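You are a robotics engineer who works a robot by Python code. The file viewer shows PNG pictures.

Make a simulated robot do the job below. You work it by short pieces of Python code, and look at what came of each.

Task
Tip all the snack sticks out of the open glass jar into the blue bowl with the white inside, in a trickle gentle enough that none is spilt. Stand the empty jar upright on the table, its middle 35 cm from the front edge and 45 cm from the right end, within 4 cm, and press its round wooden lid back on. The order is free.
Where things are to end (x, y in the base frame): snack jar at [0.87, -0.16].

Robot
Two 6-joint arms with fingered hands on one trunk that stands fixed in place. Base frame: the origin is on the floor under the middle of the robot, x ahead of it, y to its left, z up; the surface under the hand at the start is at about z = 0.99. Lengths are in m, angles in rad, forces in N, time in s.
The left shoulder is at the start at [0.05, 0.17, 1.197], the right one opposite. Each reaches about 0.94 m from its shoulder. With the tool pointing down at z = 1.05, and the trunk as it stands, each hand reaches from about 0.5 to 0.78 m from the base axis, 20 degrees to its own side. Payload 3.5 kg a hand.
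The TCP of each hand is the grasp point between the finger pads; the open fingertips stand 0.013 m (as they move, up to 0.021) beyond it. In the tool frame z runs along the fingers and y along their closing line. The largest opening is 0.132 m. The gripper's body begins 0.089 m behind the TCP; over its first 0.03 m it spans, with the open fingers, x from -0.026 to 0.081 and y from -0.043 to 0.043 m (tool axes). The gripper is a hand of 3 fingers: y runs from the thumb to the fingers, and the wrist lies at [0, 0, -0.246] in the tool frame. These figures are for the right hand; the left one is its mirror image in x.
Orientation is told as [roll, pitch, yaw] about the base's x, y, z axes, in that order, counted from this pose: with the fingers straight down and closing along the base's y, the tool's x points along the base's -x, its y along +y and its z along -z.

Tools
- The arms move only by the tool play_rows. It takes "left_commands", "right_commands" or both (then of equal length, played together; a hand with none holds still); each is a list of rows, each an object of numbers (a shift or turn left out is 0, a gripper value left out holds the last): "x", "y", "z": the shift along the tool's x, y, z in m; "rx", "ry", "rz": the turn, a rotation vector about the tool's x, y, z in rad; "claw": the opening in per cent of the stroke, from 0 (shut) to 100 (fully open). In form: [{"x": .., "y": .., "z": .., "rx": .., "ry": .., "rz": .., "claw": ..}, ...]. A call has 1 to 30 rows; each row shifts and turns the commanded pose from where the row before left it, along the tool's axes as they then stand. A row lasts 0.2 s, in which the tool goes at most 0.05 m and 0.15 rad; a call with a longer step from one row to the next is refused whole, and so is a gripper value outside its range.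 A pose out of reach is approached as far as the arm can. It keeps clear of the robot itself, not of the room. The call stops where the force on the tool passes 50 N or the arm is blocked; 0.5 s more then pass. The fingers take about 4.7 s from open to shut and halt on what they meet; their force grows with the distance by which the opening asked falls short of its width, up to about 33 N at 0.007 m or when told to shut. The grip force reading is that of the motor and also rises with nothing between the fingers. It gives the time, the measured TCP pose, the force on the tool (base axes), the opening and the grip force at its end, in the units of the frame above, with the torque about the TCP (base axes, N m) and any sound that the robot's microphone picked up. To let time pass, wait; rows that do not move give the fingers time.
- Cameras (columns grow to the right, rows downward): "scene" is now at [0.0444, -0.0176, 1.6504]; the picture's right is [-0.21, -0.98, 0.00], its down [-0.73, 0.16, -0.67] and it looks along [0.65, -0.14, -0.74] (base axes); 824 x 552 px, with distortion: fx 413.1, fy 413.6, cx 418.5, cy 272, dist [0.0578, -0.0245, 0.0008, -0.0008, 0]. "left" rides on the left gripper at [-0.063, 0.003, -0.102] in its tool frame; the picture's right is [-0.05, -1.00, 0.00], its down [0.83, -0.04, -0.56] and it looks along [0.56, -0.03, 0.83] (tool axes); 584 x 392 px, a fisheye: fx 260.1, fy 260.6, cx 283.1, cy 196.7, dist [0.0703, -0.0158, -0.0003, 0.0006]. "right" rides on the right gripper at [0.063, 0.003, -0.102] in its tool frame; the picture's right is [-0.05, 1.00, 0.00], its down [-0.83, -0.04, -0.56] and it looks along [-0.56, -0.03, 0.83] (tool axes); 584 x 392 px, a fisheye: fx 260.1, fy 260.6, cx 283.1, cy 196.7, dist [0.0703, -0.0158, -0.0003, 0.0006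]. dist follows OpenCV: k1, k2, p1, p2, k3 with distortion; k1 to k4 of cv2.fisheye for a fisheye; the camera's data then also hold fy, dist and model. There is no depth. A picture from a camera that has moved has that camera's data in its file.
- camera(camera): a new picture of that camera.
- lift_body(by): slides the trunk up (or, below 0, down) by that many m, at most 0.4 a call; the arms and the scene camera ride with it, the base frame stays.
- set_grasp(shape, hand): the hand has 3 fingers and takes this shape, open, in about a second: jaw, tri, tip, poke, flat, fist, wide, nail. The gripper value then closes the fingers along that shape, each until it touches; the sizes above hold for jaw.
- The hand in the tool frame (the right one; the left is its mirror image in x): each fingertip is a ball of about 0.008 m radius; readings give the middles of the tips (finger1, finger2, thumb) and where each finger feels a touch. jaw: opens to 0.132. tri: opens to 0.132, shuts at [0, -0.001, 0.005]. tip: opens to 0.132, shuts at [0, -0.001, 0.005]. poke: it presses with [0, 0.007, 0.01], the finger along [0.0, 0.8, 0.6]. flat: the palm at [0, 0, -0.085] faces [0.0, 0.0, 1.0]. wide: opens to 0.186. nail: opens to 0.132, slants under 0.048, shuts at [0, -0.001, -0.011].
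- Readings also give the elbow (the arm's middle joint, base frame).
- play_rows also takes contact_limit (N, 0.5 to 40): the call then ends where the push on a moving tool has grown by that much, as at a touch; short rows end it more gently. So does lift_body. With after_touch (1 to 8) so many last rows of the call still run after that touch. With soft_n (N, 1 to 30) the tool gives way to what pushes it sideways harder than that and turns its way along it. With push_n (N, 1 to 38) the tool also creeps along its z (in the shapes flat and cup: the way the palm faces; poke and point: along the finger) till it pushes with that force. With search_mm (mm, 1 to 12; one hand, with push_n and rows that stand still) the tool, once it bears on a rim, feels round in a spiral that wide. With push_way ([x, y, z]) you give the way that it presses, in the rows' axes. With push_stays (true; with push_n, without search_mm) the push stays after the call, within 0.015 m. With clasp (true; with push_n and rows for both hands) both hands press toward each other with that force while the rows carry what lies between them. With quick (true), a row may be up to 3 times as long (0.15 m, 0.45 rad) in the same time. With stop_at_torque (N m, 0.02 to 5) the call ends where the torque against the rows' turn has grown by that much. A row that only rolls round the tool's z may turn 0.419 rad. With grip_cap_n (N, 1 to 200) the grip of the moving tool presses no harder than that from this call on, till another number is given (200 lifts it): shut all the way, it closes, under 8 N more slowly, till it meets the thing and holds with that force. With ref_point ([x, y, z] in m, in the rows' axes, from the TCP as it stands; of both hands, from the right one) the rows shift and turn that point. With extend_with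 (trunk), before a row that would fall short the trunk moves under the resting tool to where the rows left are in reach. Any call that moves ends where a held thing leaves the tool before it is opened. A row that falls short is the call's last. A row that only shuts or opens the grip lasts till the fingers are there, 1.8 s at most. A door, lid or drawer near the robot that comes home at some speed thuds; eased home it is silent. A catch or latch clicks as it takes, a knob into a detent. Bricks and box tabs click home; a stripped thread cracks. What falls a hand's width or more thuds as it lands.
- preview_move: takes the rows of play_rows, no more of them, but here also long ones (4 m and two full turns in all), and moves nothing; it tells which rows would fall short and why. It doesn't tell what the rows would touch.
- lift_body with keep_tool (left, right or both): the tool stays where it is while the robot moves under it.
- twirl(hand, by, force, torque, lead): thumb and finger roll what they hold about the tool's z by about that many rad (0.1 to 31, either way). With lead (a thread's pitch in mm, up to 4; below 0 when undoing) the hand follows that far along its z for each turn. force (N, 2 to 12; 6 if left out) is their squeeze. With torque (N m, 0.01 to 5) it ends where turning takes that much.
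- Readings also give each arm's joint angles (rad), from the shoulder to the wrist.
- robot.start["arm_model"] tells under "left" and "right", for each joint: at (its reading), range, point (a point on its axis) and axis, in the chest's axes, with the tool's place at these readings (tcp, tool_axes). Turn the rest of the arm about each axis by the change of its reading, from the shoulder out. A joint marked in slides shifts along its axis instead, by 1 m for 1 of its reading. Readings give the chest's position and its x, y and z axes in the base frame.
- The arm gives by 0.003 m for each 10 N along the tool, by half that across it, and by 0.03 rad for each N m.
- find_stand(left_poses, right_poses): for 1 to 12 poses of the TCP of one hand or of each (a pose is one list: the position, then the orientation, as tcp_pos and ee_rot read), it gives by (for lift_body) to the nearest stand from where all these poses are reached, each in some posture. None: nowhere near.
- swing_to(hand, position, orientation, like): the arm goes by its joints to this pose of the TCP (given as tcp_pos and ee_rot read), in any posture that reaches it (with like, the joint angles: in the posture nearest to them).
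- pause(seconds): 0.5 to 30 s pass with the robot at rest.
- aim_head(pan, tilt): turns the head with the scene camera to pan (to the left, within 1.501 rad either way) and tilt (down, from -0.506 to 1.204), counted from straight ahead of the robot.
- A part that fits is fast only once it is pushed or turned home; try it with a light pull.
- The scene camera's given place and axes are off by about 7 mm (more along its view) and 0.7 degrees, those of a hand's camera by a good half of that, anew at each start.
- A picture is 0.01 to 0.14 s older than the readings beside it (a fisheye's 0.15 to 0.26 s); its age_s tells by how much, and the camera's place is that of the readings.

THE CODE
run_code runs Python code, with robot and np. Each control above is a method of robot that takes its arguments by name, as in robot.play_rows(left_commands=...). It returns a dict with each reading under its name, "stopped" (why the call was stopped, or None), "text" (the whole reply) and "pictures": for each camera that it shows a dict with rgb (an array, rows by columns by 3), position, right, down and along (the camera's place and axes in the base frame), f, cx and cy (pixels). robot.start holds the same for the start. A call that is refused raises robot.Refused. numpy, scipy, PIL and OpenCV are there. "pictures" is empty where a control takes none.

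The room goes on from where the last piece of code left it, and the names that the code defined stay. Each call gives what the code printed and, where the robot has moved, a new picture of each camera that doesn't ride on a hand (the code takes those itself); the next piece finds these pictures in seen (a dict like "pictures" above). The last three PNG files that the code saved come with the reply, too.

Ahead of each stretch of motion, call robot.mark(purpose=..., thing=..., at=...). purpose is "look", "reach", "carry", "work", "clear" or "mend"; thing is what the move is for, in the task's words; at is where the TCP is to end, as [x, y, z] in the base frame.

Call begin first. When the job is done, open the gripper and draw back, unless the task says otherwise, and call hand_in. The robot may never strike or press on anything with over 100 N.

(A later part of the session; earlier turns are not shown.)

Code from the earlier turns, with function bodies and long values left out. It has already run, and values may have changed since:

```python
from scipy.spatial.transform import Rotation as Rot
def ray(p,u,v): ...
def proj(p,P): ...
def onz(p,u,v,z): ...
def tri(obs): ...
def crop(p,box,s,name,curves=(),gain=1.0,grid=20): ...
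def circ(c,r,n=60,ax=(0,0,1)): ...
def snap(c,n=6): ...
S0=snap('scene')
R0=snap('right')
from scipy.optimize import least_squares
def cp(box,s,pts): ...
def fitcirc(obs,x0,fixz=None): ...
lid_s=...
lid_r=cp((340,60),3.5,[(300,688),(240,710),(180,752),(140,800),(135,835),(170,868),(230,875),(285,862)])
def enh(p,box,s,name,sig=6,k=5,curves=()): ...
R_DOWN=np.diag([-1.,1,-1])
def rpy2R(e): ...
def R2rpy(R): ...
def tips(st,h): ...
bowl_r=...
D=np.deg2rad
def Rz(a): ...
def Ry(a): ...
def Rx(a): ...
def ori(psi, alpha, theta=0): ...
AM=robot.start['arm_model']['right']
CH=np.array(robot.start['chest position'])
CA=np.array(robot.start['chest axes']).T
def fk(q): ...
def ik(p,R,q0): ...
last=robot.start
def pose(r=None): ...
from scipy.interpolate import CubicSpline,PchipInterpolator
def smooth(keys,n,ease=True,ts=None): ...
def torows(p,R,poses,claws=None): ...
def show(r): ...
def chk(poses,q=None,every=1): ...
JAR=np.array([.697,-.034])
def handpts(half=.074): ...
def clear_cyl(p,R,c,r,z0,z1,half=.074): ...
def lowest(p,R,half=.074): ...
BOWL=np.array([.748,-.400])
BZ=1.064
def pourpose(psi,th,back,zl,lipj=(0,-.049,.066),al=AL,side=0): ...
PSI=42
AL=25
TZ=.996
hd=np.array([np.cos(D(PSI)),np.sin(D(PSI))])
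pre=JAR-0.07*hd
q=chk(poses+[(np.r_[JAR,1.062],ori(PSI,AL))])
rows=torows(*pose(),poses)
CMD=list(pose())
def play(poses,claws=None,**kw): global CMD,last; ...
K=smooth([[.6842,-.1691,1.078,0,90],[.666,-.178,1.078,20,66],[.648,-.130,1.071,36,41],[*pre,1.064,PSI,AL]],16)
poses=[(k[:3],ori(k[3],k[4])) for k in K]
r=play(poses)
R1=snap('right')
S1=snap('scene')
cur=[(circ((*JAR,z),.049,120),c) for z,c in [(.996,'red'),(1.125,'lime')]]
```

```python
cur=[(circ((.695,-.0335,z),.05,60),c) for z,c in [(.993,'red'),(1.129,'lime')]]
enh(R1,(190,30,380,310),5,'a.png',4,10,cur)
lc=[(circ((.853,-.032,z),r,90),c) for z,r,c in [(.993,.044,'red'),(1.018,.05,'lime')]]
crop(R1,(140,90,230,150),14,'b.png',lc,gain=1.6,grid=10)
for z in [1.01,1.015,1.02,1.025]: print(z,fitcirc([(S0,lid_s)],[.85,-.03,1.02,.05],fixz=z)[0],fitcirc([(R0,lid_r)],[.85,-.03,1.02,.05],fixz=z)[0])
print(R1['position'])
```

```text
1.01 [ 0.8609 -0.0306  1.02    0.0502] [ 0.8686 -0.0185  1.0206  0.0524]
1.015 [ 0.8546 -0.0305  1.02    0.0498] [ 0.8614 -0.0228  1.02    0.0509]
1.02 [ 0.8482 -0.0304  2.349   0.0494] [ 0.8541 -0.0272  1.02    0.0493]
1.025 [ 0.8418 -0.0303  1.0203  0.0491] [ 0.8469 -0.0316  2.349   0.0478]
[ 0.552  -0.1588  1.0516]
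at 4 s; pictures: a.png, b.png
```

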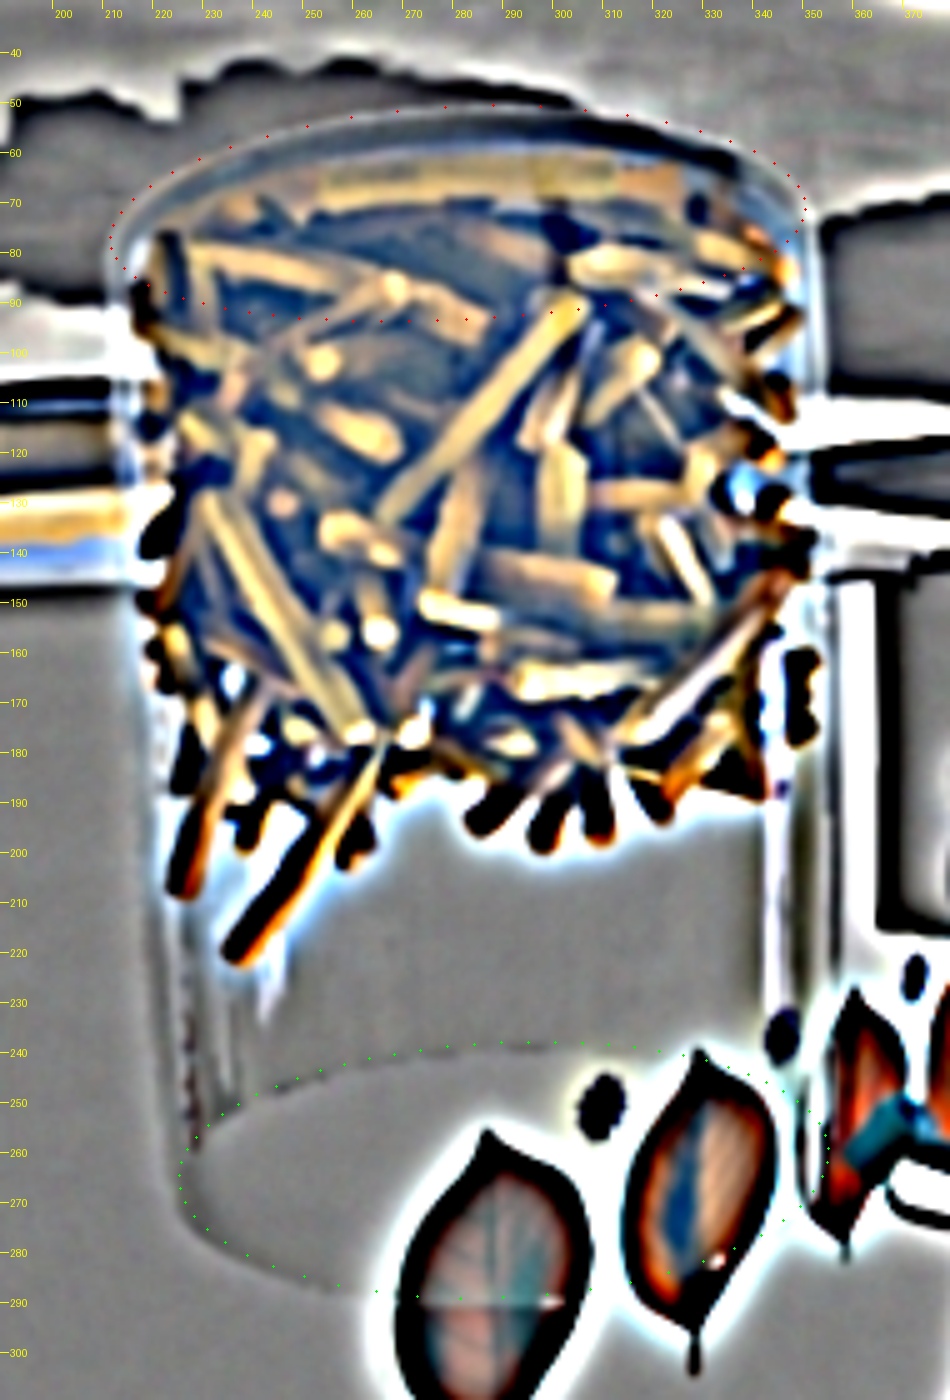

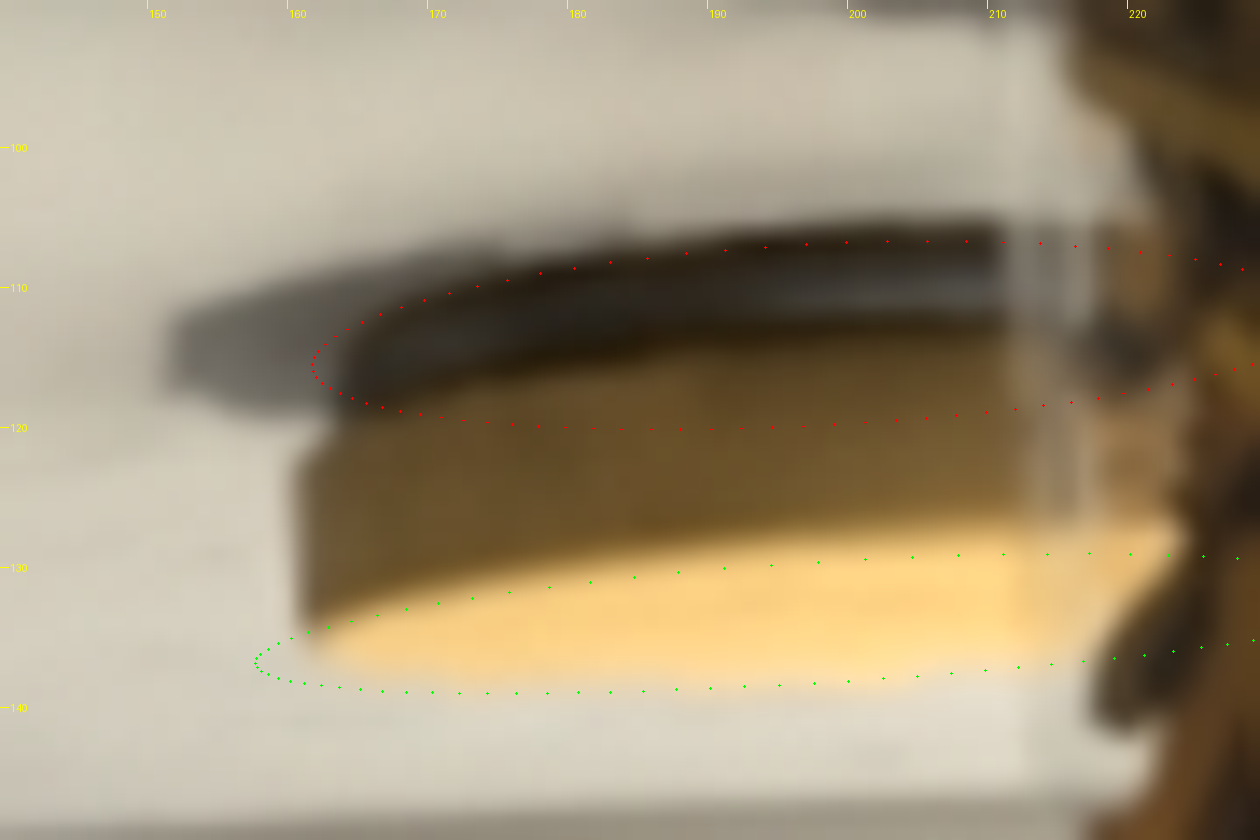

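```python
CMD[0]=CMD[0]+np.array([-.002,-.0008,.0015])
JAR=np.array([.695,-.0335]);TZ=.993
G=np.r_[JAR+0.002*hd,1.061]
K=smooth([CMD[0],G],7)
poses=[(k,ori(PSI,AL)) for k in K]
poses+= [poses[-1]]*3
claws=[100,100,100,100,98,95,92,0,0,0]
r=play(poses,claws,grip_cap_n=25);print(r['text'])
R2=snap('right');S2=snap('scene')
cur=[(circ((*JAR,z),.05,120),c) for z,c in [(.993,'red'),(1.13,'lime')]]
crop(R2,(0,0,584,392),2.5,'a.png',cur,gain=1.5)
crop(S2,(280,150,480,330),6,'b.png',cur,gain=1.4)
```

```text
stopped None | time_s 8.2 | right_tcp_pos [0.6955, -0.0311, 1.0622] | right_ee_rot [0.007, -1.134, 0.73] | right_wrist_force [0.4, 0.9, -0.7] | right_mean force [0.58, 0.2, -0.02] | right_ft_torque [0.03, -0.02, 0.06] | right_width 0.0934 | right_gripper_force 25.2 | right_shape jaw | right_fingertips [[0.0123, 0.0563, 0.0066], [-0.0112, 0.0541, 0.0062], [-0.0005, -0.0527, 0.005]] | right_touch [[0.0105, 0.0503, 0.0062], [-0.0108, 0.0505, 0.0013], [-0.0004, -0.0465, -0.0011]] | right_joint angles [0.026, 1.508, 0.0, 0.059, 1.026, -0.822, -2.796] | right_elbow [0.4271, -0.1766, 1.1745] | right joints allow a turn about the tool's z of [5.76, -0.175] | trunk travel left (down, up) [-0.682, 0.028] | chest position [0.0017, -0.0, 1.1957] | 
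err [-0.001   0.0011  0.0012] [0.0019 0.0023 0.0033]
time_s: 8.2
left_tcp_pos: [0.6841, 0.1704, 1.0846]
left_ee_rot: [0.001, 0.001, 0.001]
left_wrist_force: [0.5, -0.3, 0.3]
left_mean force: [-0.09, -0.12, -0.01]
left_ft_torque: [0.03, 0.03, 0.01]
left_width: 0.1319
left_gripper_force: 0.0
left_shape: jaw
left_fingertips: [[-0.0121, 0.0746, 0.0049], [0.0121, 0.0742, 0.0052], [0.0005, -0.075, 0.0045]]
left_joint angles: [0.0, 1.784, 0.0, 0.227, 0.0, -1.784, 1.571]
left_elbow: [0.5864, 0.1673, 1.3131]
right_tcp_pos: [0.6955, -0.0311, 1.0622]
right_ee_rot: [0.007, -1.134, 0.73]
right_wrist_force: [0.4, 0.9, -0.7]
right_mean force: [0.58, 0.2, -0.02]
right_ft_torque: [0.03, -0.02, 0.06]
right_width: 0.0934
right_gripper_force: 25.2
right_shape: jaw
right_fingertips: [[0.0123, 0.0563, 0.0066], [-0.0112, 0.0541, 0.0062], [-0.0005, -0.0527, 0.005]]
right_touch: [[0.0105, 0.0503, 0.0062], [-0.0108, 0.0505, 0.0013], [-0.0004, -0.0465, -0.0011]]
right_joint angles: [0.026, 1.508, 0.0, 0.059, 1.026, -0.822, -2.796]
right_elbow: [0.4271, -0.1766, 1.1745]
right joints allow a turn about the tool's z of: [5.76, -0.175]
trunk travel left (down, up): [-0.682, 0.028]
chest position: [0.0017, -0.0, 1.1957]
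chest axes: [[1.0, 0.0, -0.0014], [0.0, 1.0, 0.0], [0.0014, 0.0, 1.0]]
head pan, tilt: [-0.211, 0.838]
at 8 s; pictures: scene, a.png, b.png
```

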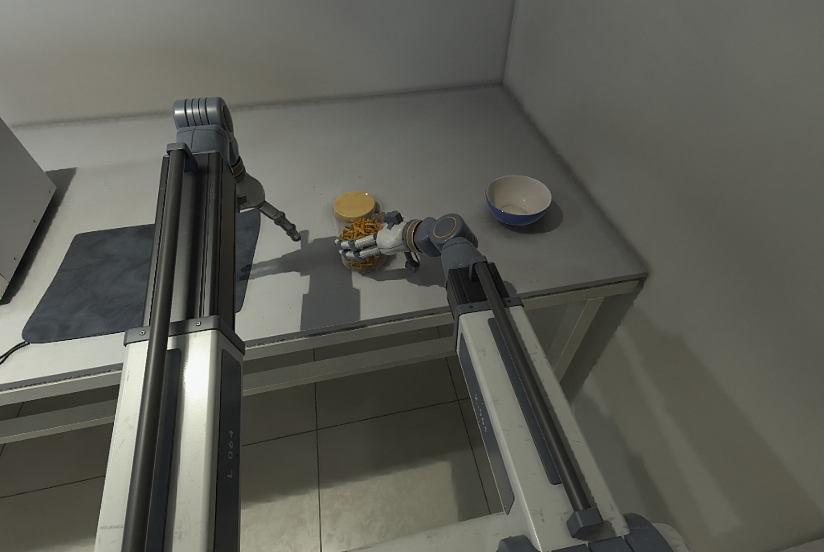

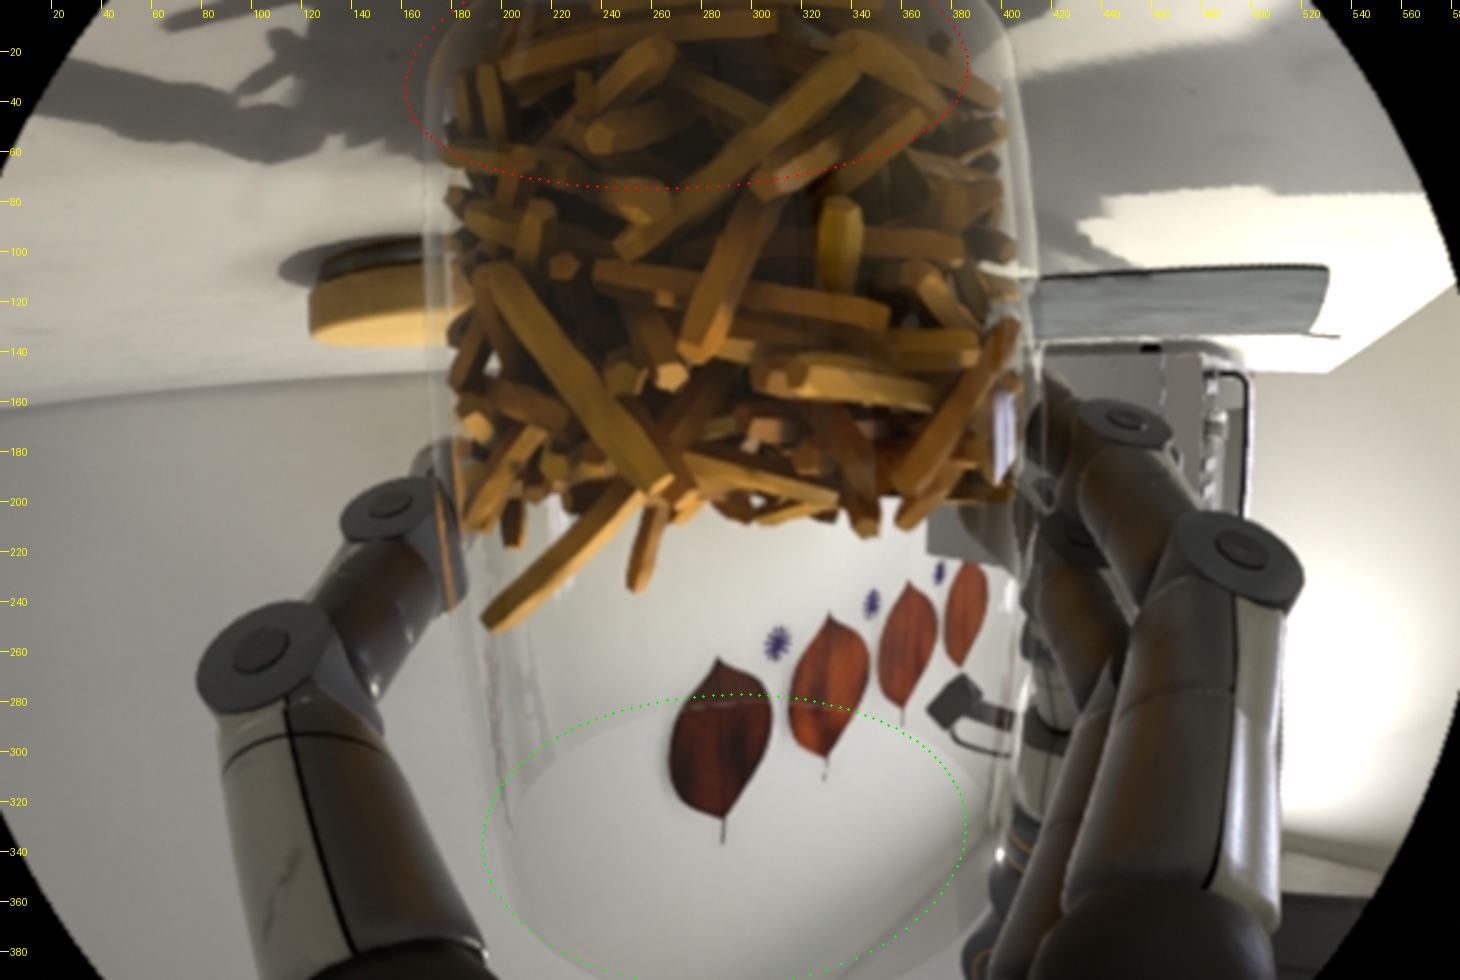

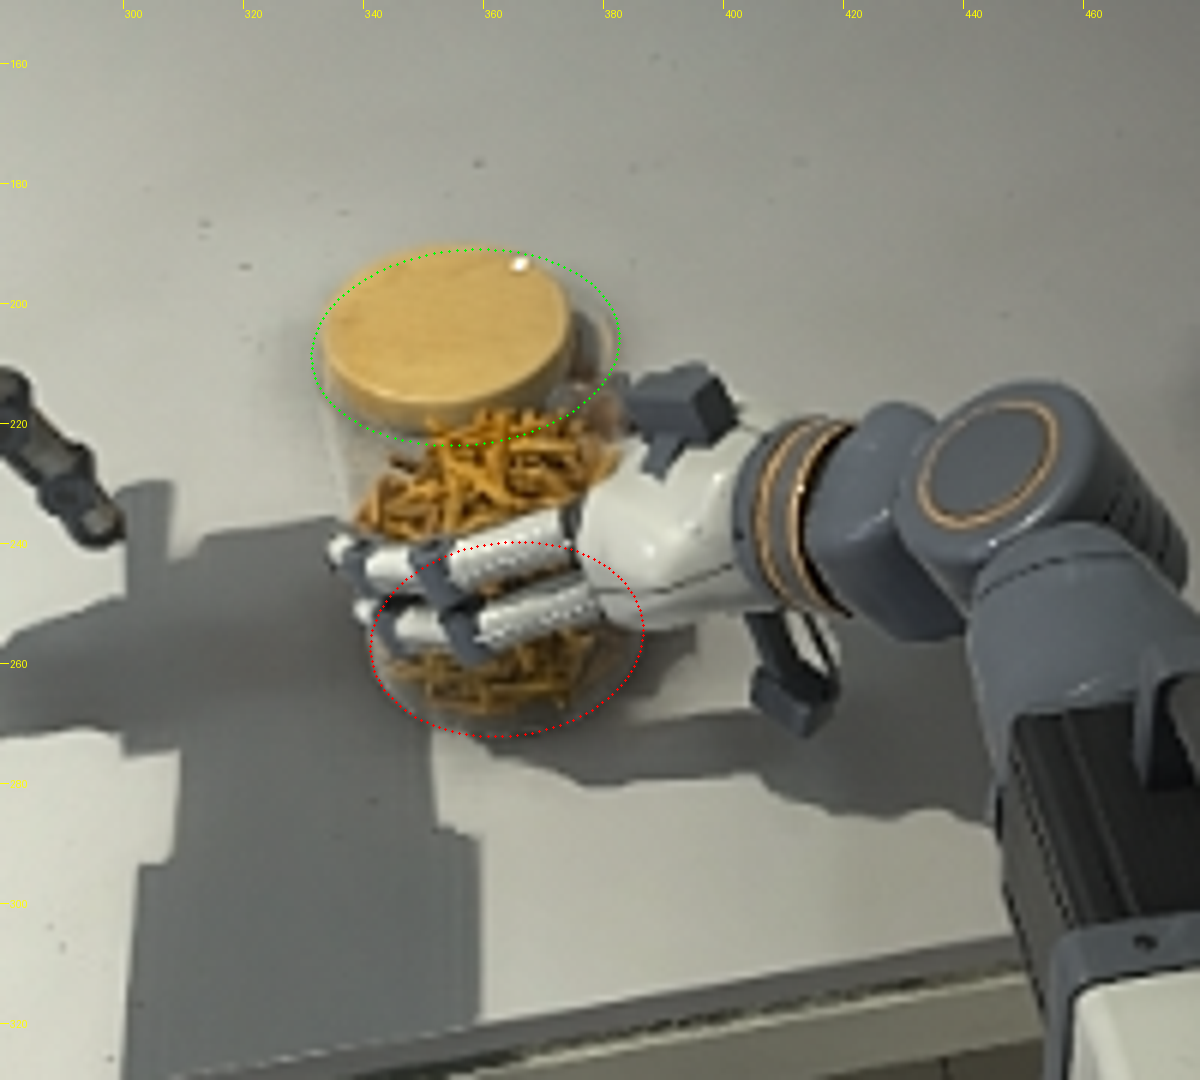

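```python
JAR2=np.array([.6905,-.0325])
cur=[(circ((*JAR2,z),.05,120),c) for z,c in [(.993,'red'),(1.06,'cyan'),(1.13,'lime')]]
enh(R2,(120,0,460,392),3.5,'a.png',5,8,cur)
pG,RG=pose()
# jar frame relative to commanded pose
JC_t=RG.T@(np.r_[JAR2,TZ]-pG); JA_t=RG.T@np.array([0,0,1.]);JH=.137;JR=.05
print(JC_t,JA_t)
off=Rz(D(PSI)).T@(np.r_[JAR2,TZ+JH]-pG);print(off)
LIPJ=off+np.array([0,-JR,0])
def handpts2():
    P=[]
    for x,s in[(.012,1),(-.012,1),(0,-1)]:
        kn=np.array([[.034,-.085,.013],[.060,-.043,.013],[.060,-.013,.011],[.055,.006,.009]])
        for a,b in zip(kn[:-1],kn[1:]):
            for u in np.linspace(0,1,5): k=a+(b-a)*u;P.append([x,s*k[0],k[1],k[2]])
    for x in(-.016,.016):
        for y in(-.034,0,.034):
            for z in(-.097,-.125): P.append([x,y,z,.013])
    P.append([.063,0,-.104,.022]);P.append([-.055,0,-.11,.02])
    for z in(-.15,-.18,-.21,-.246):P.append([0,0,z,.045])
    return np.array(P)
HP=handpts2()
JP=np.vstack([circ(JC_t+JA_t*h,JR,48,JA_t) for h in np.linspace(0,JH,30)])
ALLP=np.vstack([HP,np.c_[JP,np.zeros(len(JP))]])
def clear_bowl(p,R,P=ALLP):
    W=p+P[:,:3]@R.T;rr=np.hypot(*(W[:,:2]-BOWL).T);dz=W[:,2]-BZ
    d=np.where(dz>0,np.hypot(rr-.073,dz),np.abs(np.hypot(rr,dz)-.073)-.003)-P[:,3]
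    return d.min(),d.argmin(),(W[:,2]-P[:,3]).min()
for back in(.02,.03):
  for th in range(20,160,10):
    for z in np.arange(1.2,1.04,-.002):
        c=clear_bowl(*pourpose(0,th,back,z,LIPJ,AL))
        if c[0]<.008 or c[2]<1.01:break
    print(back,th,round(z,3),np.round(c,3),len(HP))
bowl_s1=cp((280,150),5,[(1029,210),(1045,172),(1090,140),(1170,126),(1250,137),(1320,175),(1357,235),(1340,285),(1290,315),(1220,325),(1140,312),(1075,280),(1040,245)])
print(fitcirc([(S1,bowl_s1),(R0,bowl_r)],[.75,-.40,1.06,.07]))
```

```text
[0.0647 0.0021 0.0251] [-0.9061  0.003  -0.423 ]
[-0.0047  0.0023  0.0678]
0.02 20 1.198 [ 0.007 78.     1.069] 63
0.02 30 1.174 [  0.008 171.      1.055] 63
0.02 40 1.138 [  0.007 555.      1.033] 63
0.02 50 1.13 [ 0.007 44.     1.042] 63
0.02 60 1.124 [ 0.008 39.     1.055] 63
0.02 70 1.114 [ 0.006 39.     1.067] 63
0.02 80 1.104 [ 0.006 36.     1.07 ] 63
0.02 90 1.096 [ 0.007 34.     1.071] 63
0.02 100 1.086 [ 0.006 34.     1.069] 63
0.02 110 1.078 [ 0.007 34.     1.065] 63
0.02 120 1.07 [ 0.008 34.     1.048] 63
0.02 130 1.072 [ 0.007 58.     1.04 ] 63
0.02 140 1.082 [ 0.008 58.     1.04 ] 63
0.02 150 1.09 [ 0.006 58.     1.038] 63
0.03 20 1.198 [ 0.006 75.     1.069] 63
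0.03 30 1.154 [  0.008 459.      1.035] 63
0.03 40 1.138 [ 0.007 44.     1.033] 63
0.03 50 1.132 [ 0.008 41.     1.044] 63
0.03 60 1.124 [ 0.008 39.     1.055] 63
0.03 70 1.112 [ 0.007 37.     1.065] 63
0.03 80 1.102 [ 0.008 34.     1.068] 63
0.03 90 1.092 [ 0.008 34.     1.067] 63
0.03 100 1.082 [ 0.008 34.     1.065] 63
0.03 110 1.072 [ 0.007 34.     1.059] 63
0.03 120 1.066 [ 0.008 34.     1.044] 63
0.03 130 1.072 [ 0.006 58.     1.04 ] 63
0.03 140 1.082 [ 0.007 58.     1.04 ] 63
0.03 150 1.092 [ 0.007 58.     1.04 ] 63
(array([ 0.7486, -0.4008,  1.0635,  0.0745]), array([-0.3, -0.7, -0.5, -0.4, -0.1, -0.4, -0.3,  0. , -0. , -0.2, -0.6, -0.7, -0.5, -0.3,  1.2,  0.6, -0.5, -0.2,  0.4, -0.8, -0.7,  0.9,  1.3,  0.6,  0.3]))
at 8 s; pictures: a.png
```

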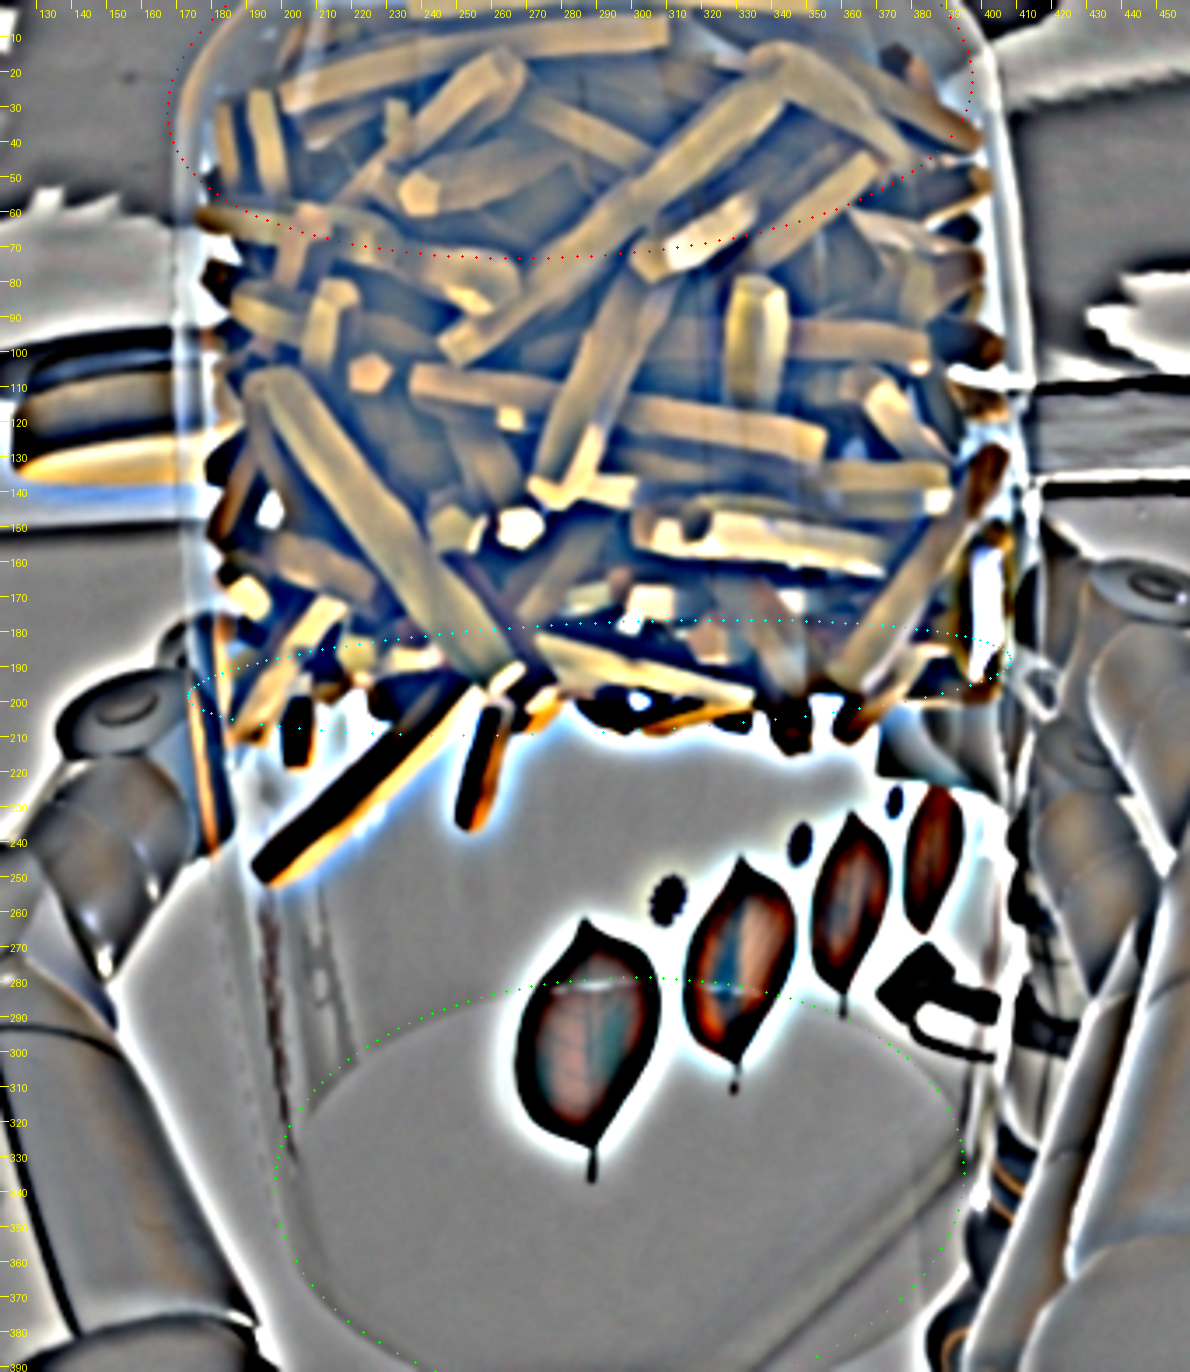

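```python
BOWL=np.array([.7485,-.4005])
zl=PchipInterpolator([45,50,60,70,80,90,100,110,120,130,140,150],[1.139,1.135,1.127,1.117,1.107,1.098,1.089,1.082,1.081,1.085,1.092,1.10])
cam=S2['position']
disc=np.vstack([circ((*BOWL,1.055),r,int(r*600)+1) for r in np.arange(.005,.07,.008)])
for psi in range(-30,41,10):
    out=[]
    for th in(80,100,120):
        p,R=pourpose(psi,th,.025,zl(th),LIPJ,AL);W=p+HP[:,:3]@R.T
        d=disc-cam;d/=np.linalg.norm(d,axis=1)[:,None]
        dist=np.linalg.norm(np.cross(d[:,None],(W-cam)[None]),axis=2)
        out.append(round((dist>HP[:,3]).all(1).mean(),2))
    print(psi,out,(p-.246*R[:,2]))
PP=0
pe,Re=pourpose(PP,45,.025,zl(45),LIPJ,AL);print(pe)
K=smooth([[*CMD[0],PSI,0],[CMD[0][0]+.001,CMD[0][1]-.008,1.085,PSI-1,0],[.725,-.16,1.12,20,10],[*pe,PP,45]],22,ts=[0,.14,.55,1])
poses=[(k[:3],ori(k[3],AL,k[4])) for k in K]
q=chk(poses,every=3);print(np.array([clear_bowl(*x)[0] for x in poses]))
chk([pourpose(PP,th,.025,zl(th),LIPJ,AL) for th in range(50,151,20)],q)
rows=torows(*CMD,poses);print(max(np.linalg.norm([r['rx'],r['ry'],r['rz']]) for r in rows),max(np.linalg.norm([r['x'],r['y'],r['z']]) for r in rows))
print(robot.preview_move(right_commands=rows)['text'])
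```

```text
-30 [np.float64(0.31), np.float64(0.21), np.float64(0.17)] [ 0.5444 -0.3175  1.1042]
-20 [np.float64(0.08), np.float64(0.07), np.float64(0.08)] [ 0.533  -0.3542  1.1042]
-10 [np.float64(0.01), np.float64(0.06), np.float64(0.1)] [ 0.5283 -0.3923  1.1042]
0 [np.float64(0.09), np.float64(0.15), np.float64(0.24)] [ 0.5302 -0.4307  1.1042]
10 [np.float64(0.18), np.float64(0.29), np.float64(0.36)] [ 0.5388 -0.4681  1.1042]
20 [np.float64(0.31), np.float64(0.45), np.float64(0.48)] [ 0.5537 -0.5035  1.1042]
30 [np.float64(0.47), np.float64(0.58), np.float64(0.6)] [ 0.5745 -0.5358  1.1042]
40 [np.float64(0.64), np.float64(0.67), np.float64(0.65)] [ 0.6007 -0.5639  1.1042]
[ 0.7532 -0.2938  1.1248]
0 [ 0.6965 -0.0324  1.0648] [ 0.02  1.51  0.    0.06  1.02 -0.82 -2.79] wrist [ 0.531 -0.181  1.169]
3 [ 0.6973 -0.0385  1.0824] [ 0.03  1.55  0.    0.06  0.99 -0.84 -2.74] wrist [ 0.53  -0.185  1.186]
6 [ 0.7027 -0.0647  1.0998] [ 0.06  1.59  0.    0.06  0.94 -0.83 -2.65] wrist [ 0.526 -0.2    1.204]
9 [ 0.7165 -0.1232  1.1153] [ 0.13  1.62  0.    0.06  0.87 -0.78 -2.46] wrist [ 0.522 -0.232  1.219]
12 [ 0.7295 -0.1805  1.1213] [ 0.2   1.62  0.    0.06  0.85 -0.75 -2.29] wrist [ 0.523 -0.267  1.223]
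15 [ 0.74   -0.2299  1.1236] [ 0.28  1.61  0.    0.08  0.92 -0.76 -2.14] wrist [ 0.527 -0.308  1.218]
18 [ 0.7483 -0.2697  1.1246] [ 0.35  1.59  0.    0.09  1.03 -0.76 -2.03] wrist [ 0.529 -0.345  1.208]
21 [ 0.7532 -0.2938  1.1248] [ 0.39  1.57  0.    0.1   1.12 -0.76 -1.97] wrist [ 0.53  -0.367  1.198]
[0.2056 0.2059 0.2058 0.2051 0.2035 0.1994 0.1882 0.1728 0.155  0.1365 0.1188 0.103  0.0879 0.0729 0.0586 0.0455 0.0342 0.0252 0.0188 0.015  0.0125 0.0113]
0 [ 0.7532 -0.2929  1.128 ] [ 0.4   1.57  0.    0.1   1.18 -0.78 -1.94] wrist [ 0.53  -0.373  1.195]
1 [ 0.7532 -0.2955  1.1386] [ 0.44  1.53  0.    0.11  1.41 -0.85 -1.82] wrist [ 0.53  -0.393  1.174]
2 [ 0.7532 -0.3077  1.1457] [ 0.47  1.48  0.    0.12  1.64 -0.91 -1.69] wrist [ 0.53  -0.412  1.146]
3 [ 0.7532 -0.3281  1.15  ] [ 0.49  1.42  0.    0.13  1.86 -0.95 -1.55] wrist [ 0.53  -0.426  1.114]
4 [ 0.7532 -0.3542  1.1651] [ 0.5   1.39  0.    0.14  2.06 -0.95 -1.36] wrist [ 0.53  -0.434  1.098]
5 [ 0.7532 -0.3829  1.1826] [ 0.5   1.38  0.    0.14  2.24 -0.91 -1.16] wrist [ 0.53  -0.435  1.093]
0.08328870648410905 0.022400523029893902
every row is in reach
right fingertips at the last pose, as now bent (base frame): [[0.753, -0.245, 1.156], [0.763, -0.262, 1.17], [0.757, -0.33, 1.087]]
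at 8 s; pictures: scene
```

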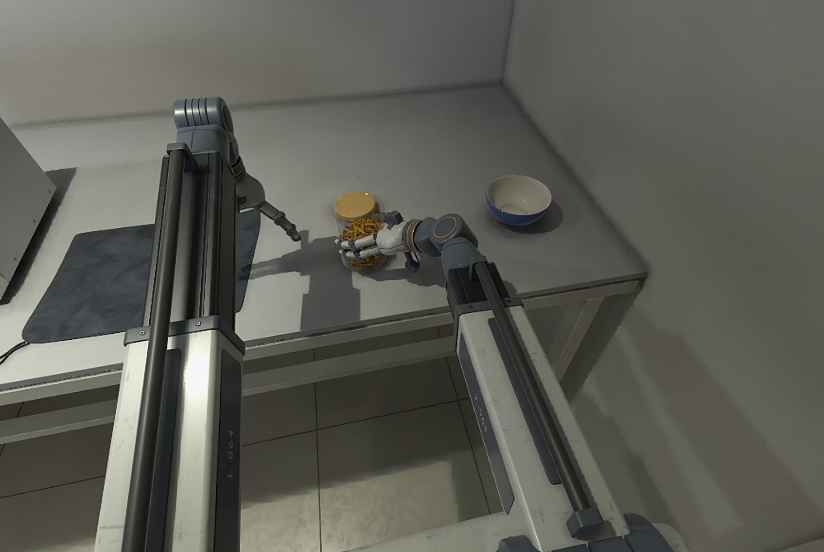

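```python
PP=15
pe,Re=pourpose(PP,45,.025,zl(45)+.003,LIPJ,AL)
K=smooth([[*CMD[0],PSI,0],[CMD[0][0]+.001,CMD[0][1]-.008,1.085,PSI-1,0],[.712,-.16,1.12,27,10],[*pe,PP,45]],22,ts=[0,.14,.55,1])
poses=[(k[:3],ori(k[3],AL,k[4])) for k in K]
chk(poses,every=7);print(min(clear_bowl(*x)[0] for x in poses))
robot.mark(purpose='carry',thing='snack jar',at=pe.tolist())
r=play(poses+[poses[-1]]*3)
def look(n=3,curves=True):
    global Rn,Sn
    Rn=snap('right',n);Sn=snap('scene',2)
    p,R=pose()
    cur=[(circ(p+R@(JC_t+JA_t*JH),JR,60,R@JA_t),'lime'),(circ((*BOWL,BZ),.0745,90),'red')] if curves else []
    crop(Rn,(0,0,584,392),2.2,'a.png',cur,gain=1.4)
    crop(Sn,(400,110,620,280),5,'b.png',cur,gain=1.5)
look()
```

```text
0 [ 0.6965 -0.0324  1.0648] [ 0.02  1.51  0.    0.06  1.02 -0.82 -2.79] wrist [ 0.531 -0.181  1.169]
7 [ 0.7027 -0.0817  1.1051] [ 0.1   1.6   0.    0.06  0.95 -0.86 -2.63] wrist [ 0.525 -0.216  1.209]
14 [ 0.7177 -0.2148  1.1247] [ 0.33  1.62  0.    0.08  1.02 -0.96 -2.37] wrist [ 0.524 -0.331  1.222]
21 [ 0.7254 -0.2963  1.1278] [ 0.49  1.58  0.    0.12  1.22 -1.1  -2.14] wrist [ 0.529 -0.425  1.201]
0.014257134699678887
stopped None | time_s 14.1 | right_tcp_pos [0.7243, -0.2971, 1.1264] | right_ee_rot [1.172, -0.7, -0.73] | right_wrist_force [0.0, 0.2, -5.1] | right_mean force [-0.18, 0.07, -5.16] | right_ft_torque [-0.11, -0.03, 0.0] | right_width 0.092 | right_gripper_force 25.6 | right_shape jaw | right_fingertips [[0.0122, 0.0546, 0.0062], [-0.0122, 0.0531, 0.0059], [-0.0005, -0.0527, 0.005]] | right_touch [[0.0109, 0.0498, 0.0054], [-0.0105, 0.0483, 0.0023], [-0.0005, -0.0482, -0.0022]] | right_joint angles [0.49, 1.58, 0.0, 0.12, 1.229, -1.096, -2.143] | right_elbow [0.4373, -0.3776, 1.2004] | right joints allow a turn about the tool's z of [5.061,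 -0.873] | trunk travel left (down, up) [-0.682, 0.028] | chest position [0.0017, -0.0005, 1.1958] | 
err [-0.0011 -0.0008 -0.0014] [-0.0023 -0.0038 -0.0033]
at 14 s; pictures: scene, a.png, b.png
```

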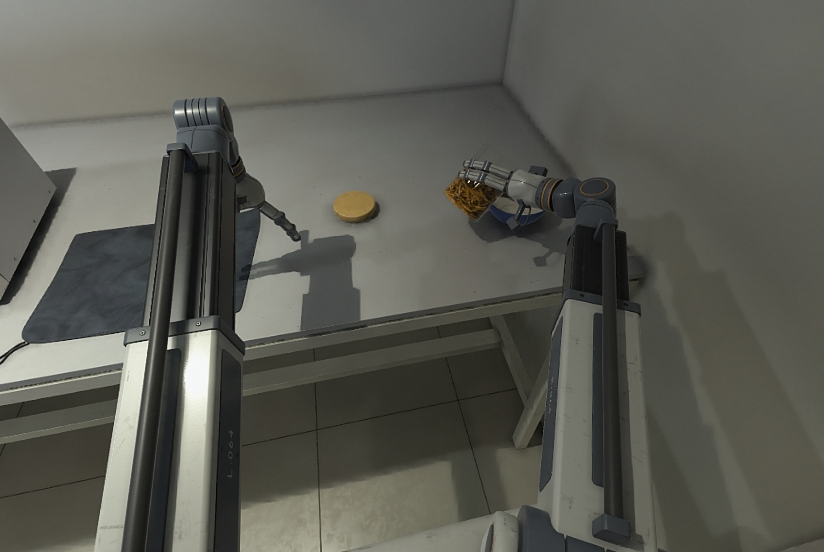

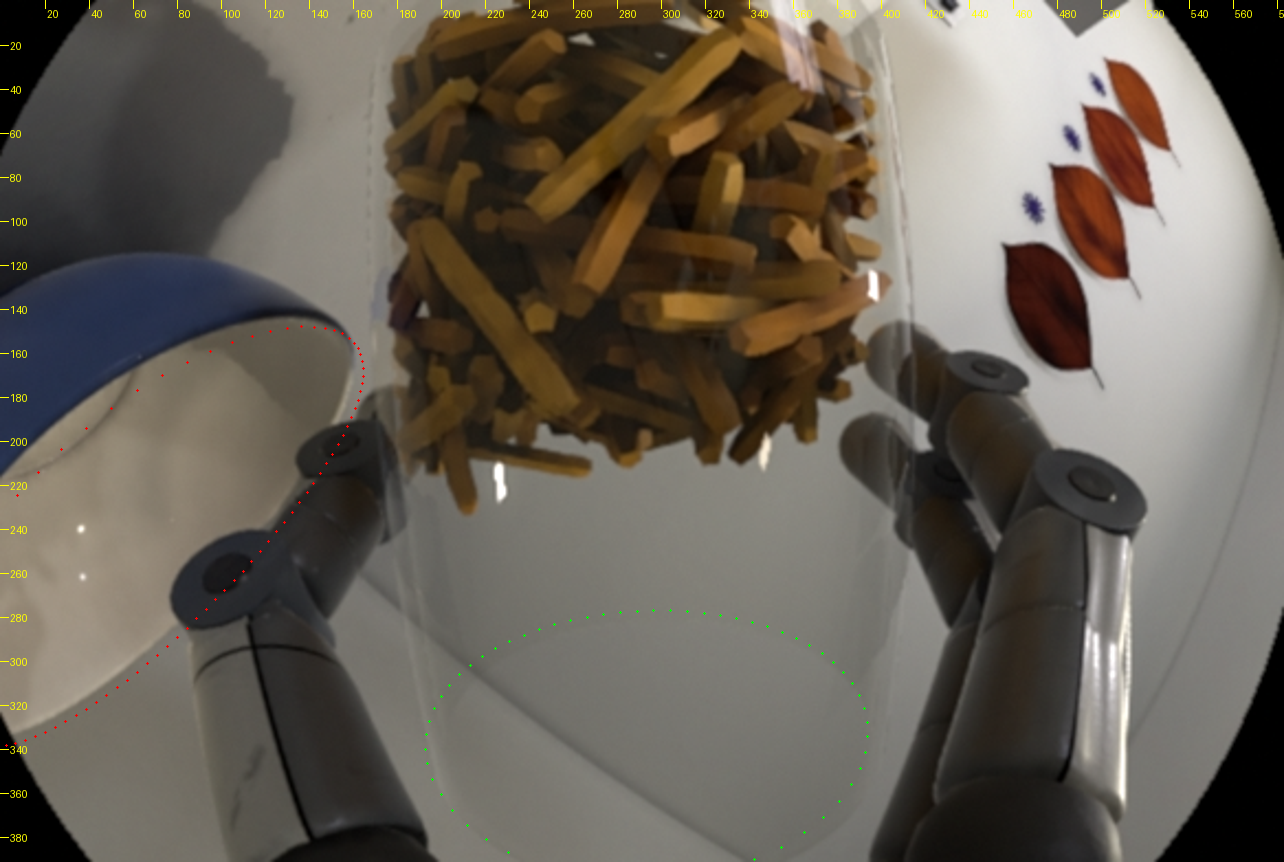

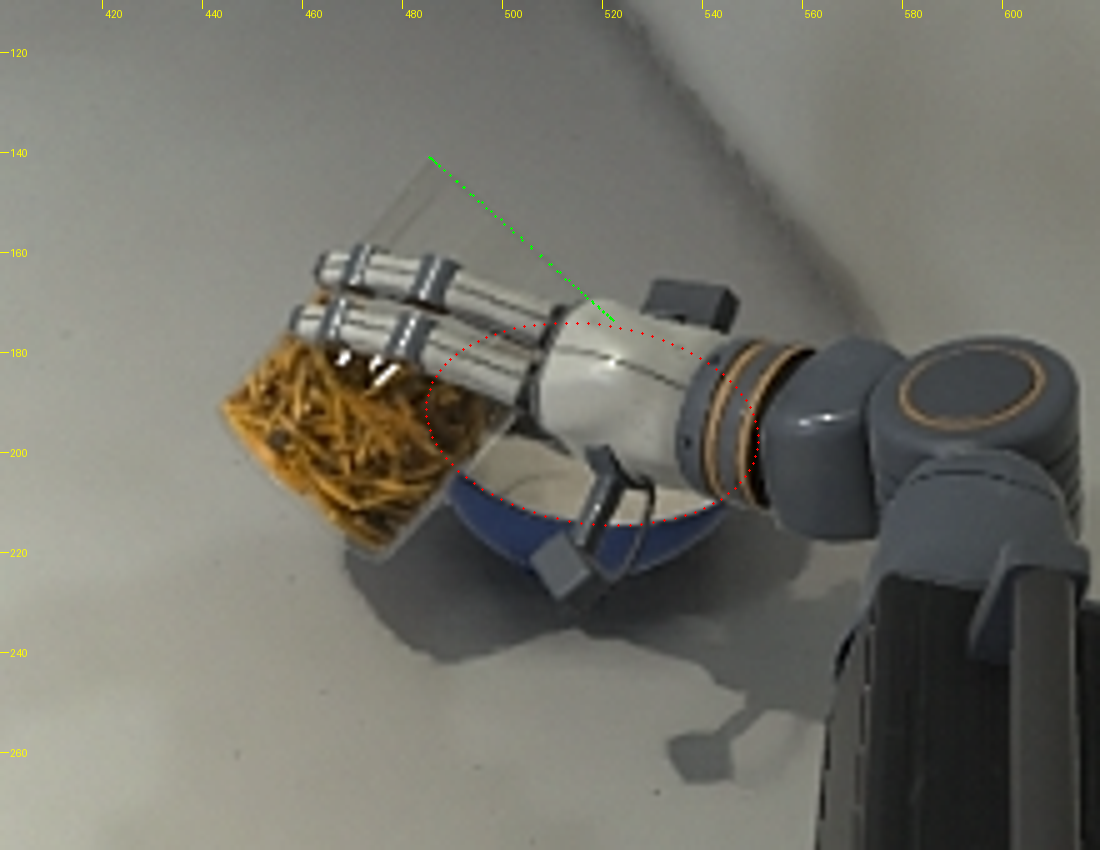

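```python
bowl_r3=cp((0,0),2.2,[(10,468),(80,410),(150,362),(230,329),(300,318),(342,333),(355,375),(345,420),(170,622),(100,680),(20,730)])
R3=Rn
f=fitcirc([(S1,bowl_s1),(R0,bowl_r),(R3,bowl_r3)],[.75,-.40,1.06,.07]);print(f)
print(fitcirc([(R0,bowl_r),(R3,bowl_r3)],[.75,-.40,1.06,.07]))
print(fitcirc([(S1,bowl_s1),(R3,bowl_r3)],[.75,-.40,1.06,.07]))
```

```text
(array([ 0.7511, -0.4026,  1.0598,  0.0758]), array([-0.7, -0.6, -0.2, -0.1,  0.2, -0.3, -0.7, -0.8, -0.9, -1.1, -1.4, -1.5, -1.1, -1.7, -1.1, -2.3, -3.7, -3.4, -2.8,  1.2,  1.2,  2.6,  2.9,  2. ,  1.1,
        3.5,  1.2,  1.7,  0.8,  0.8,  0.3,  0.2,  1.6, -3.7, -3.5, -0.9]))
(array([ 0.752 , -0.4034,  1.0593,  0.0766]), array([-1.7, -1.2, -2.4, -3.9, -3.7, -3.2,  1. ,  1. ,  2.4,  2.6,  1.6,  0.6,  3.1,  0.9,  1.5,  0.7,  0.7,  0.4,  0.2,  1.6, -3.7, -3.6, -1.2]))
(array([ 0.7513, -0.402 ,  1.0589,  0.0754]), array([-0.8, -0.5,  0.1,  0.3,  0.7,  0.3, -0.2, -0.6, -0.9, -1.3, -1.6, -1.8, -1.3,  2.1, -0.4,  0.1, -0.6, -0.4,  0. ,  0.9,  2.5, -2.5, -2.1,  1.1]))
at 14 s; pictures: none, as the robot has not moved
```

```python
BOWL=np.array([.751,-.4025]);BZ=1.061
TH=45;BACK=.025;DZ=.003
def tilt(th,rate,back=None,dz=None,hold=2):
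    global TH,BACK,DZ
    back=BACK if back is None else back;dz=DZ if dz is None else dz
    n=max(2,int(np.ceil(abs(th-TH)/rate/.2)))
    p0=pourpose(PP,TH,BACK,zl(TH)+DZ,LIPJ,AL)[0];e=CMD[0]-p0
    poses=[]
    for u in np.arange(1,n+1)/n:
        t=TH+(th-TH)*u;p,R=pourpose(PP,t,BACK+(back-BACK)*u,zl(t)+DZ+(dz-DZ)*u,LIPJ,AL);poses.append((p+e*(1-u),R))
    print('clear',min(clear_bowl(*x)[0] for x in poses))
    r=play(poses+[poses[-1]]*hold);TH,BACK,DZ=th,back,dz
    return r
robot.mark(purpose='work',thing='snack sticks into the blue bowl',at=pourpose(PP,120,.025,zl(120),LIPJ,AL)[0].tolist())
r=tilt(70,12,dz=0,hold=0);look()
```

```text
clear 0.013066674459418014
stopped None | time_s 16.8 | right_tcp_pos [0.7268, -0.2995, 1.1392] | right_ee_rot [1.419, -0.314, -0.849] | right_wrist_force [0.2, 0.8, -4.1] | right_ft_torque [-0.1, -0.03, 0.01] | right_width 0.0901 | right_gripper_force 24.7 | right_shape jaw | right_fingertips [[0.012, 0.0552, 0.0044], [-0.0122, 0.0531, 0.0059], [0.0, -0.0541, 0.0043]] | right_touch [[0.0113, 0.0506, 0.0058], [-0.0111, 0.0481, 0.0021], [0.0005, -0.0489, -0.0018]] | right_joint angles [0.525, 1.534, 0.0, 0.14, 1.429, -1.197, -1.871] | right_elbow [0.4483, -0.4021, 1.1814] | right joints allow a turn about the tool's z of [4.887, -1.047] | trunk travel left (down, up) [-0.682, 0.028] | chest position [0.0017, -0.0005, 1.1958] | 
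err [-0.0015  0.0004  0.0006] [ 0.0014  0.0002 -0.0004]
at 17 s; pictures: scene, a.png, b.png
```

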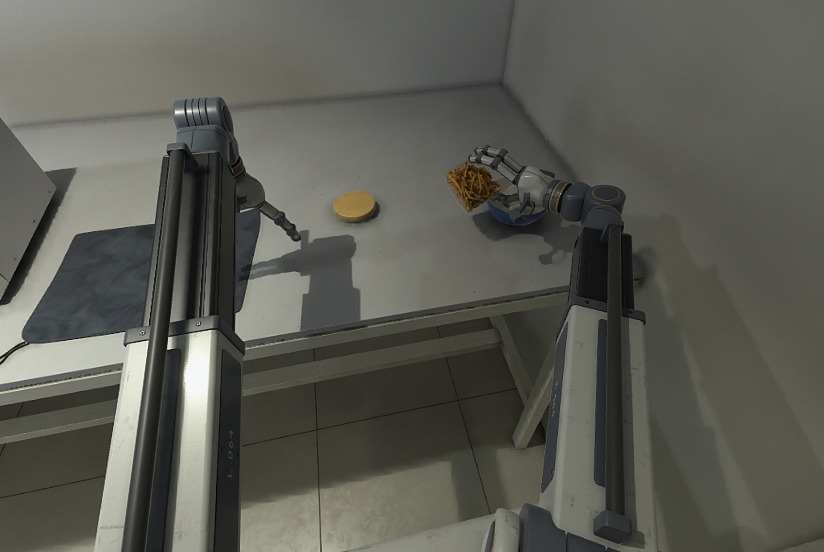

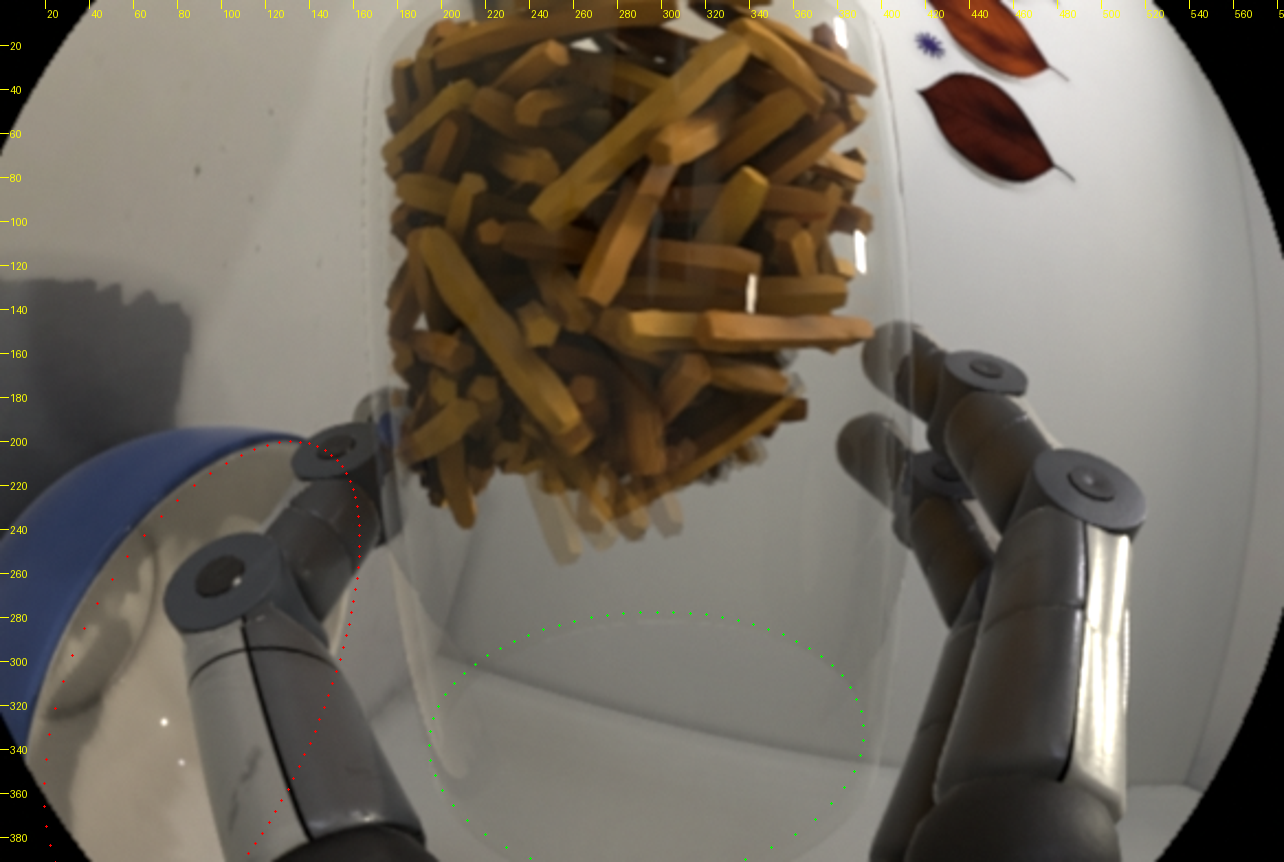

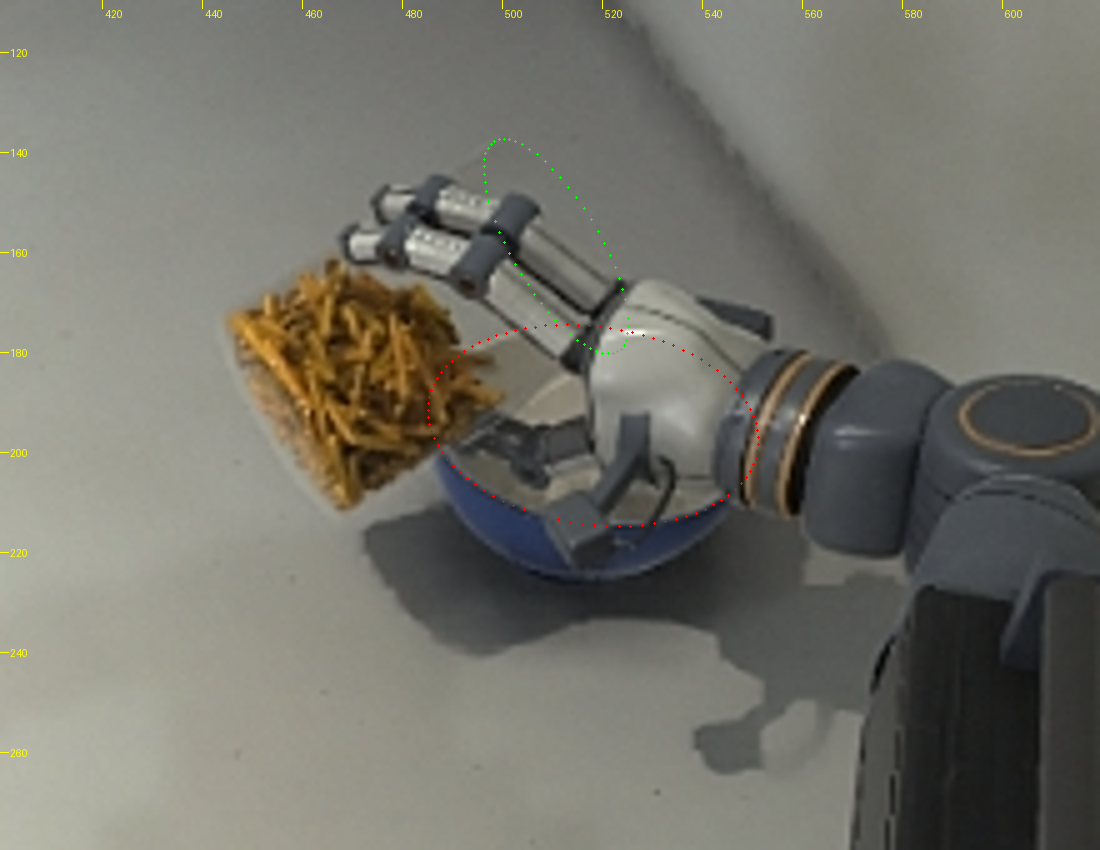

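```python
r=tilt(88,7,dz=-.004,hold=0);look(1)
```

```text
clear 0.009513626427845956
stopped None | time_s 23.2 | right_tcp_pos [0.7308, -0.3104, 1.142] | right_ee_rot [1.552, -0.031, -0.876] | right_wrist_force [0.1, 0.4, -5.5] | right_ft_torque [-0.08, -0.06, -0.04] | right_width 0.0898 | right_gripper_force 25.0 | right_shape jaw | right_fingertips [[0.012, 0.0552, 0.0044], [-0.0123, 0.0517, 0.0061], [0.0, -0.0541, 0.0043]] | right_touch [[0.0108, 0.0478, 0.006], [-0.0106, 0.0481, 0.0021], [-0.0001, -0.0486, -0.0023]] | right_joint angles [0.546, 1.484, 0.0, 0.155, 1.583, -1.241, -1.689] | right_elbow [0.4547, -0.4149, 1.1547] | right joints allow a turn about the tool's z of [4.712, -1.222] | trunk travel left (down, up) [-0.682, 0.028] | chest position [0.0017, -0.0017, 1.1969] | 
err [-0.0003 -0.0003  0.0009] [-0.0021  0.0035 -0.0037]
at 23 s; pictures: scene, a.png, b.png
```

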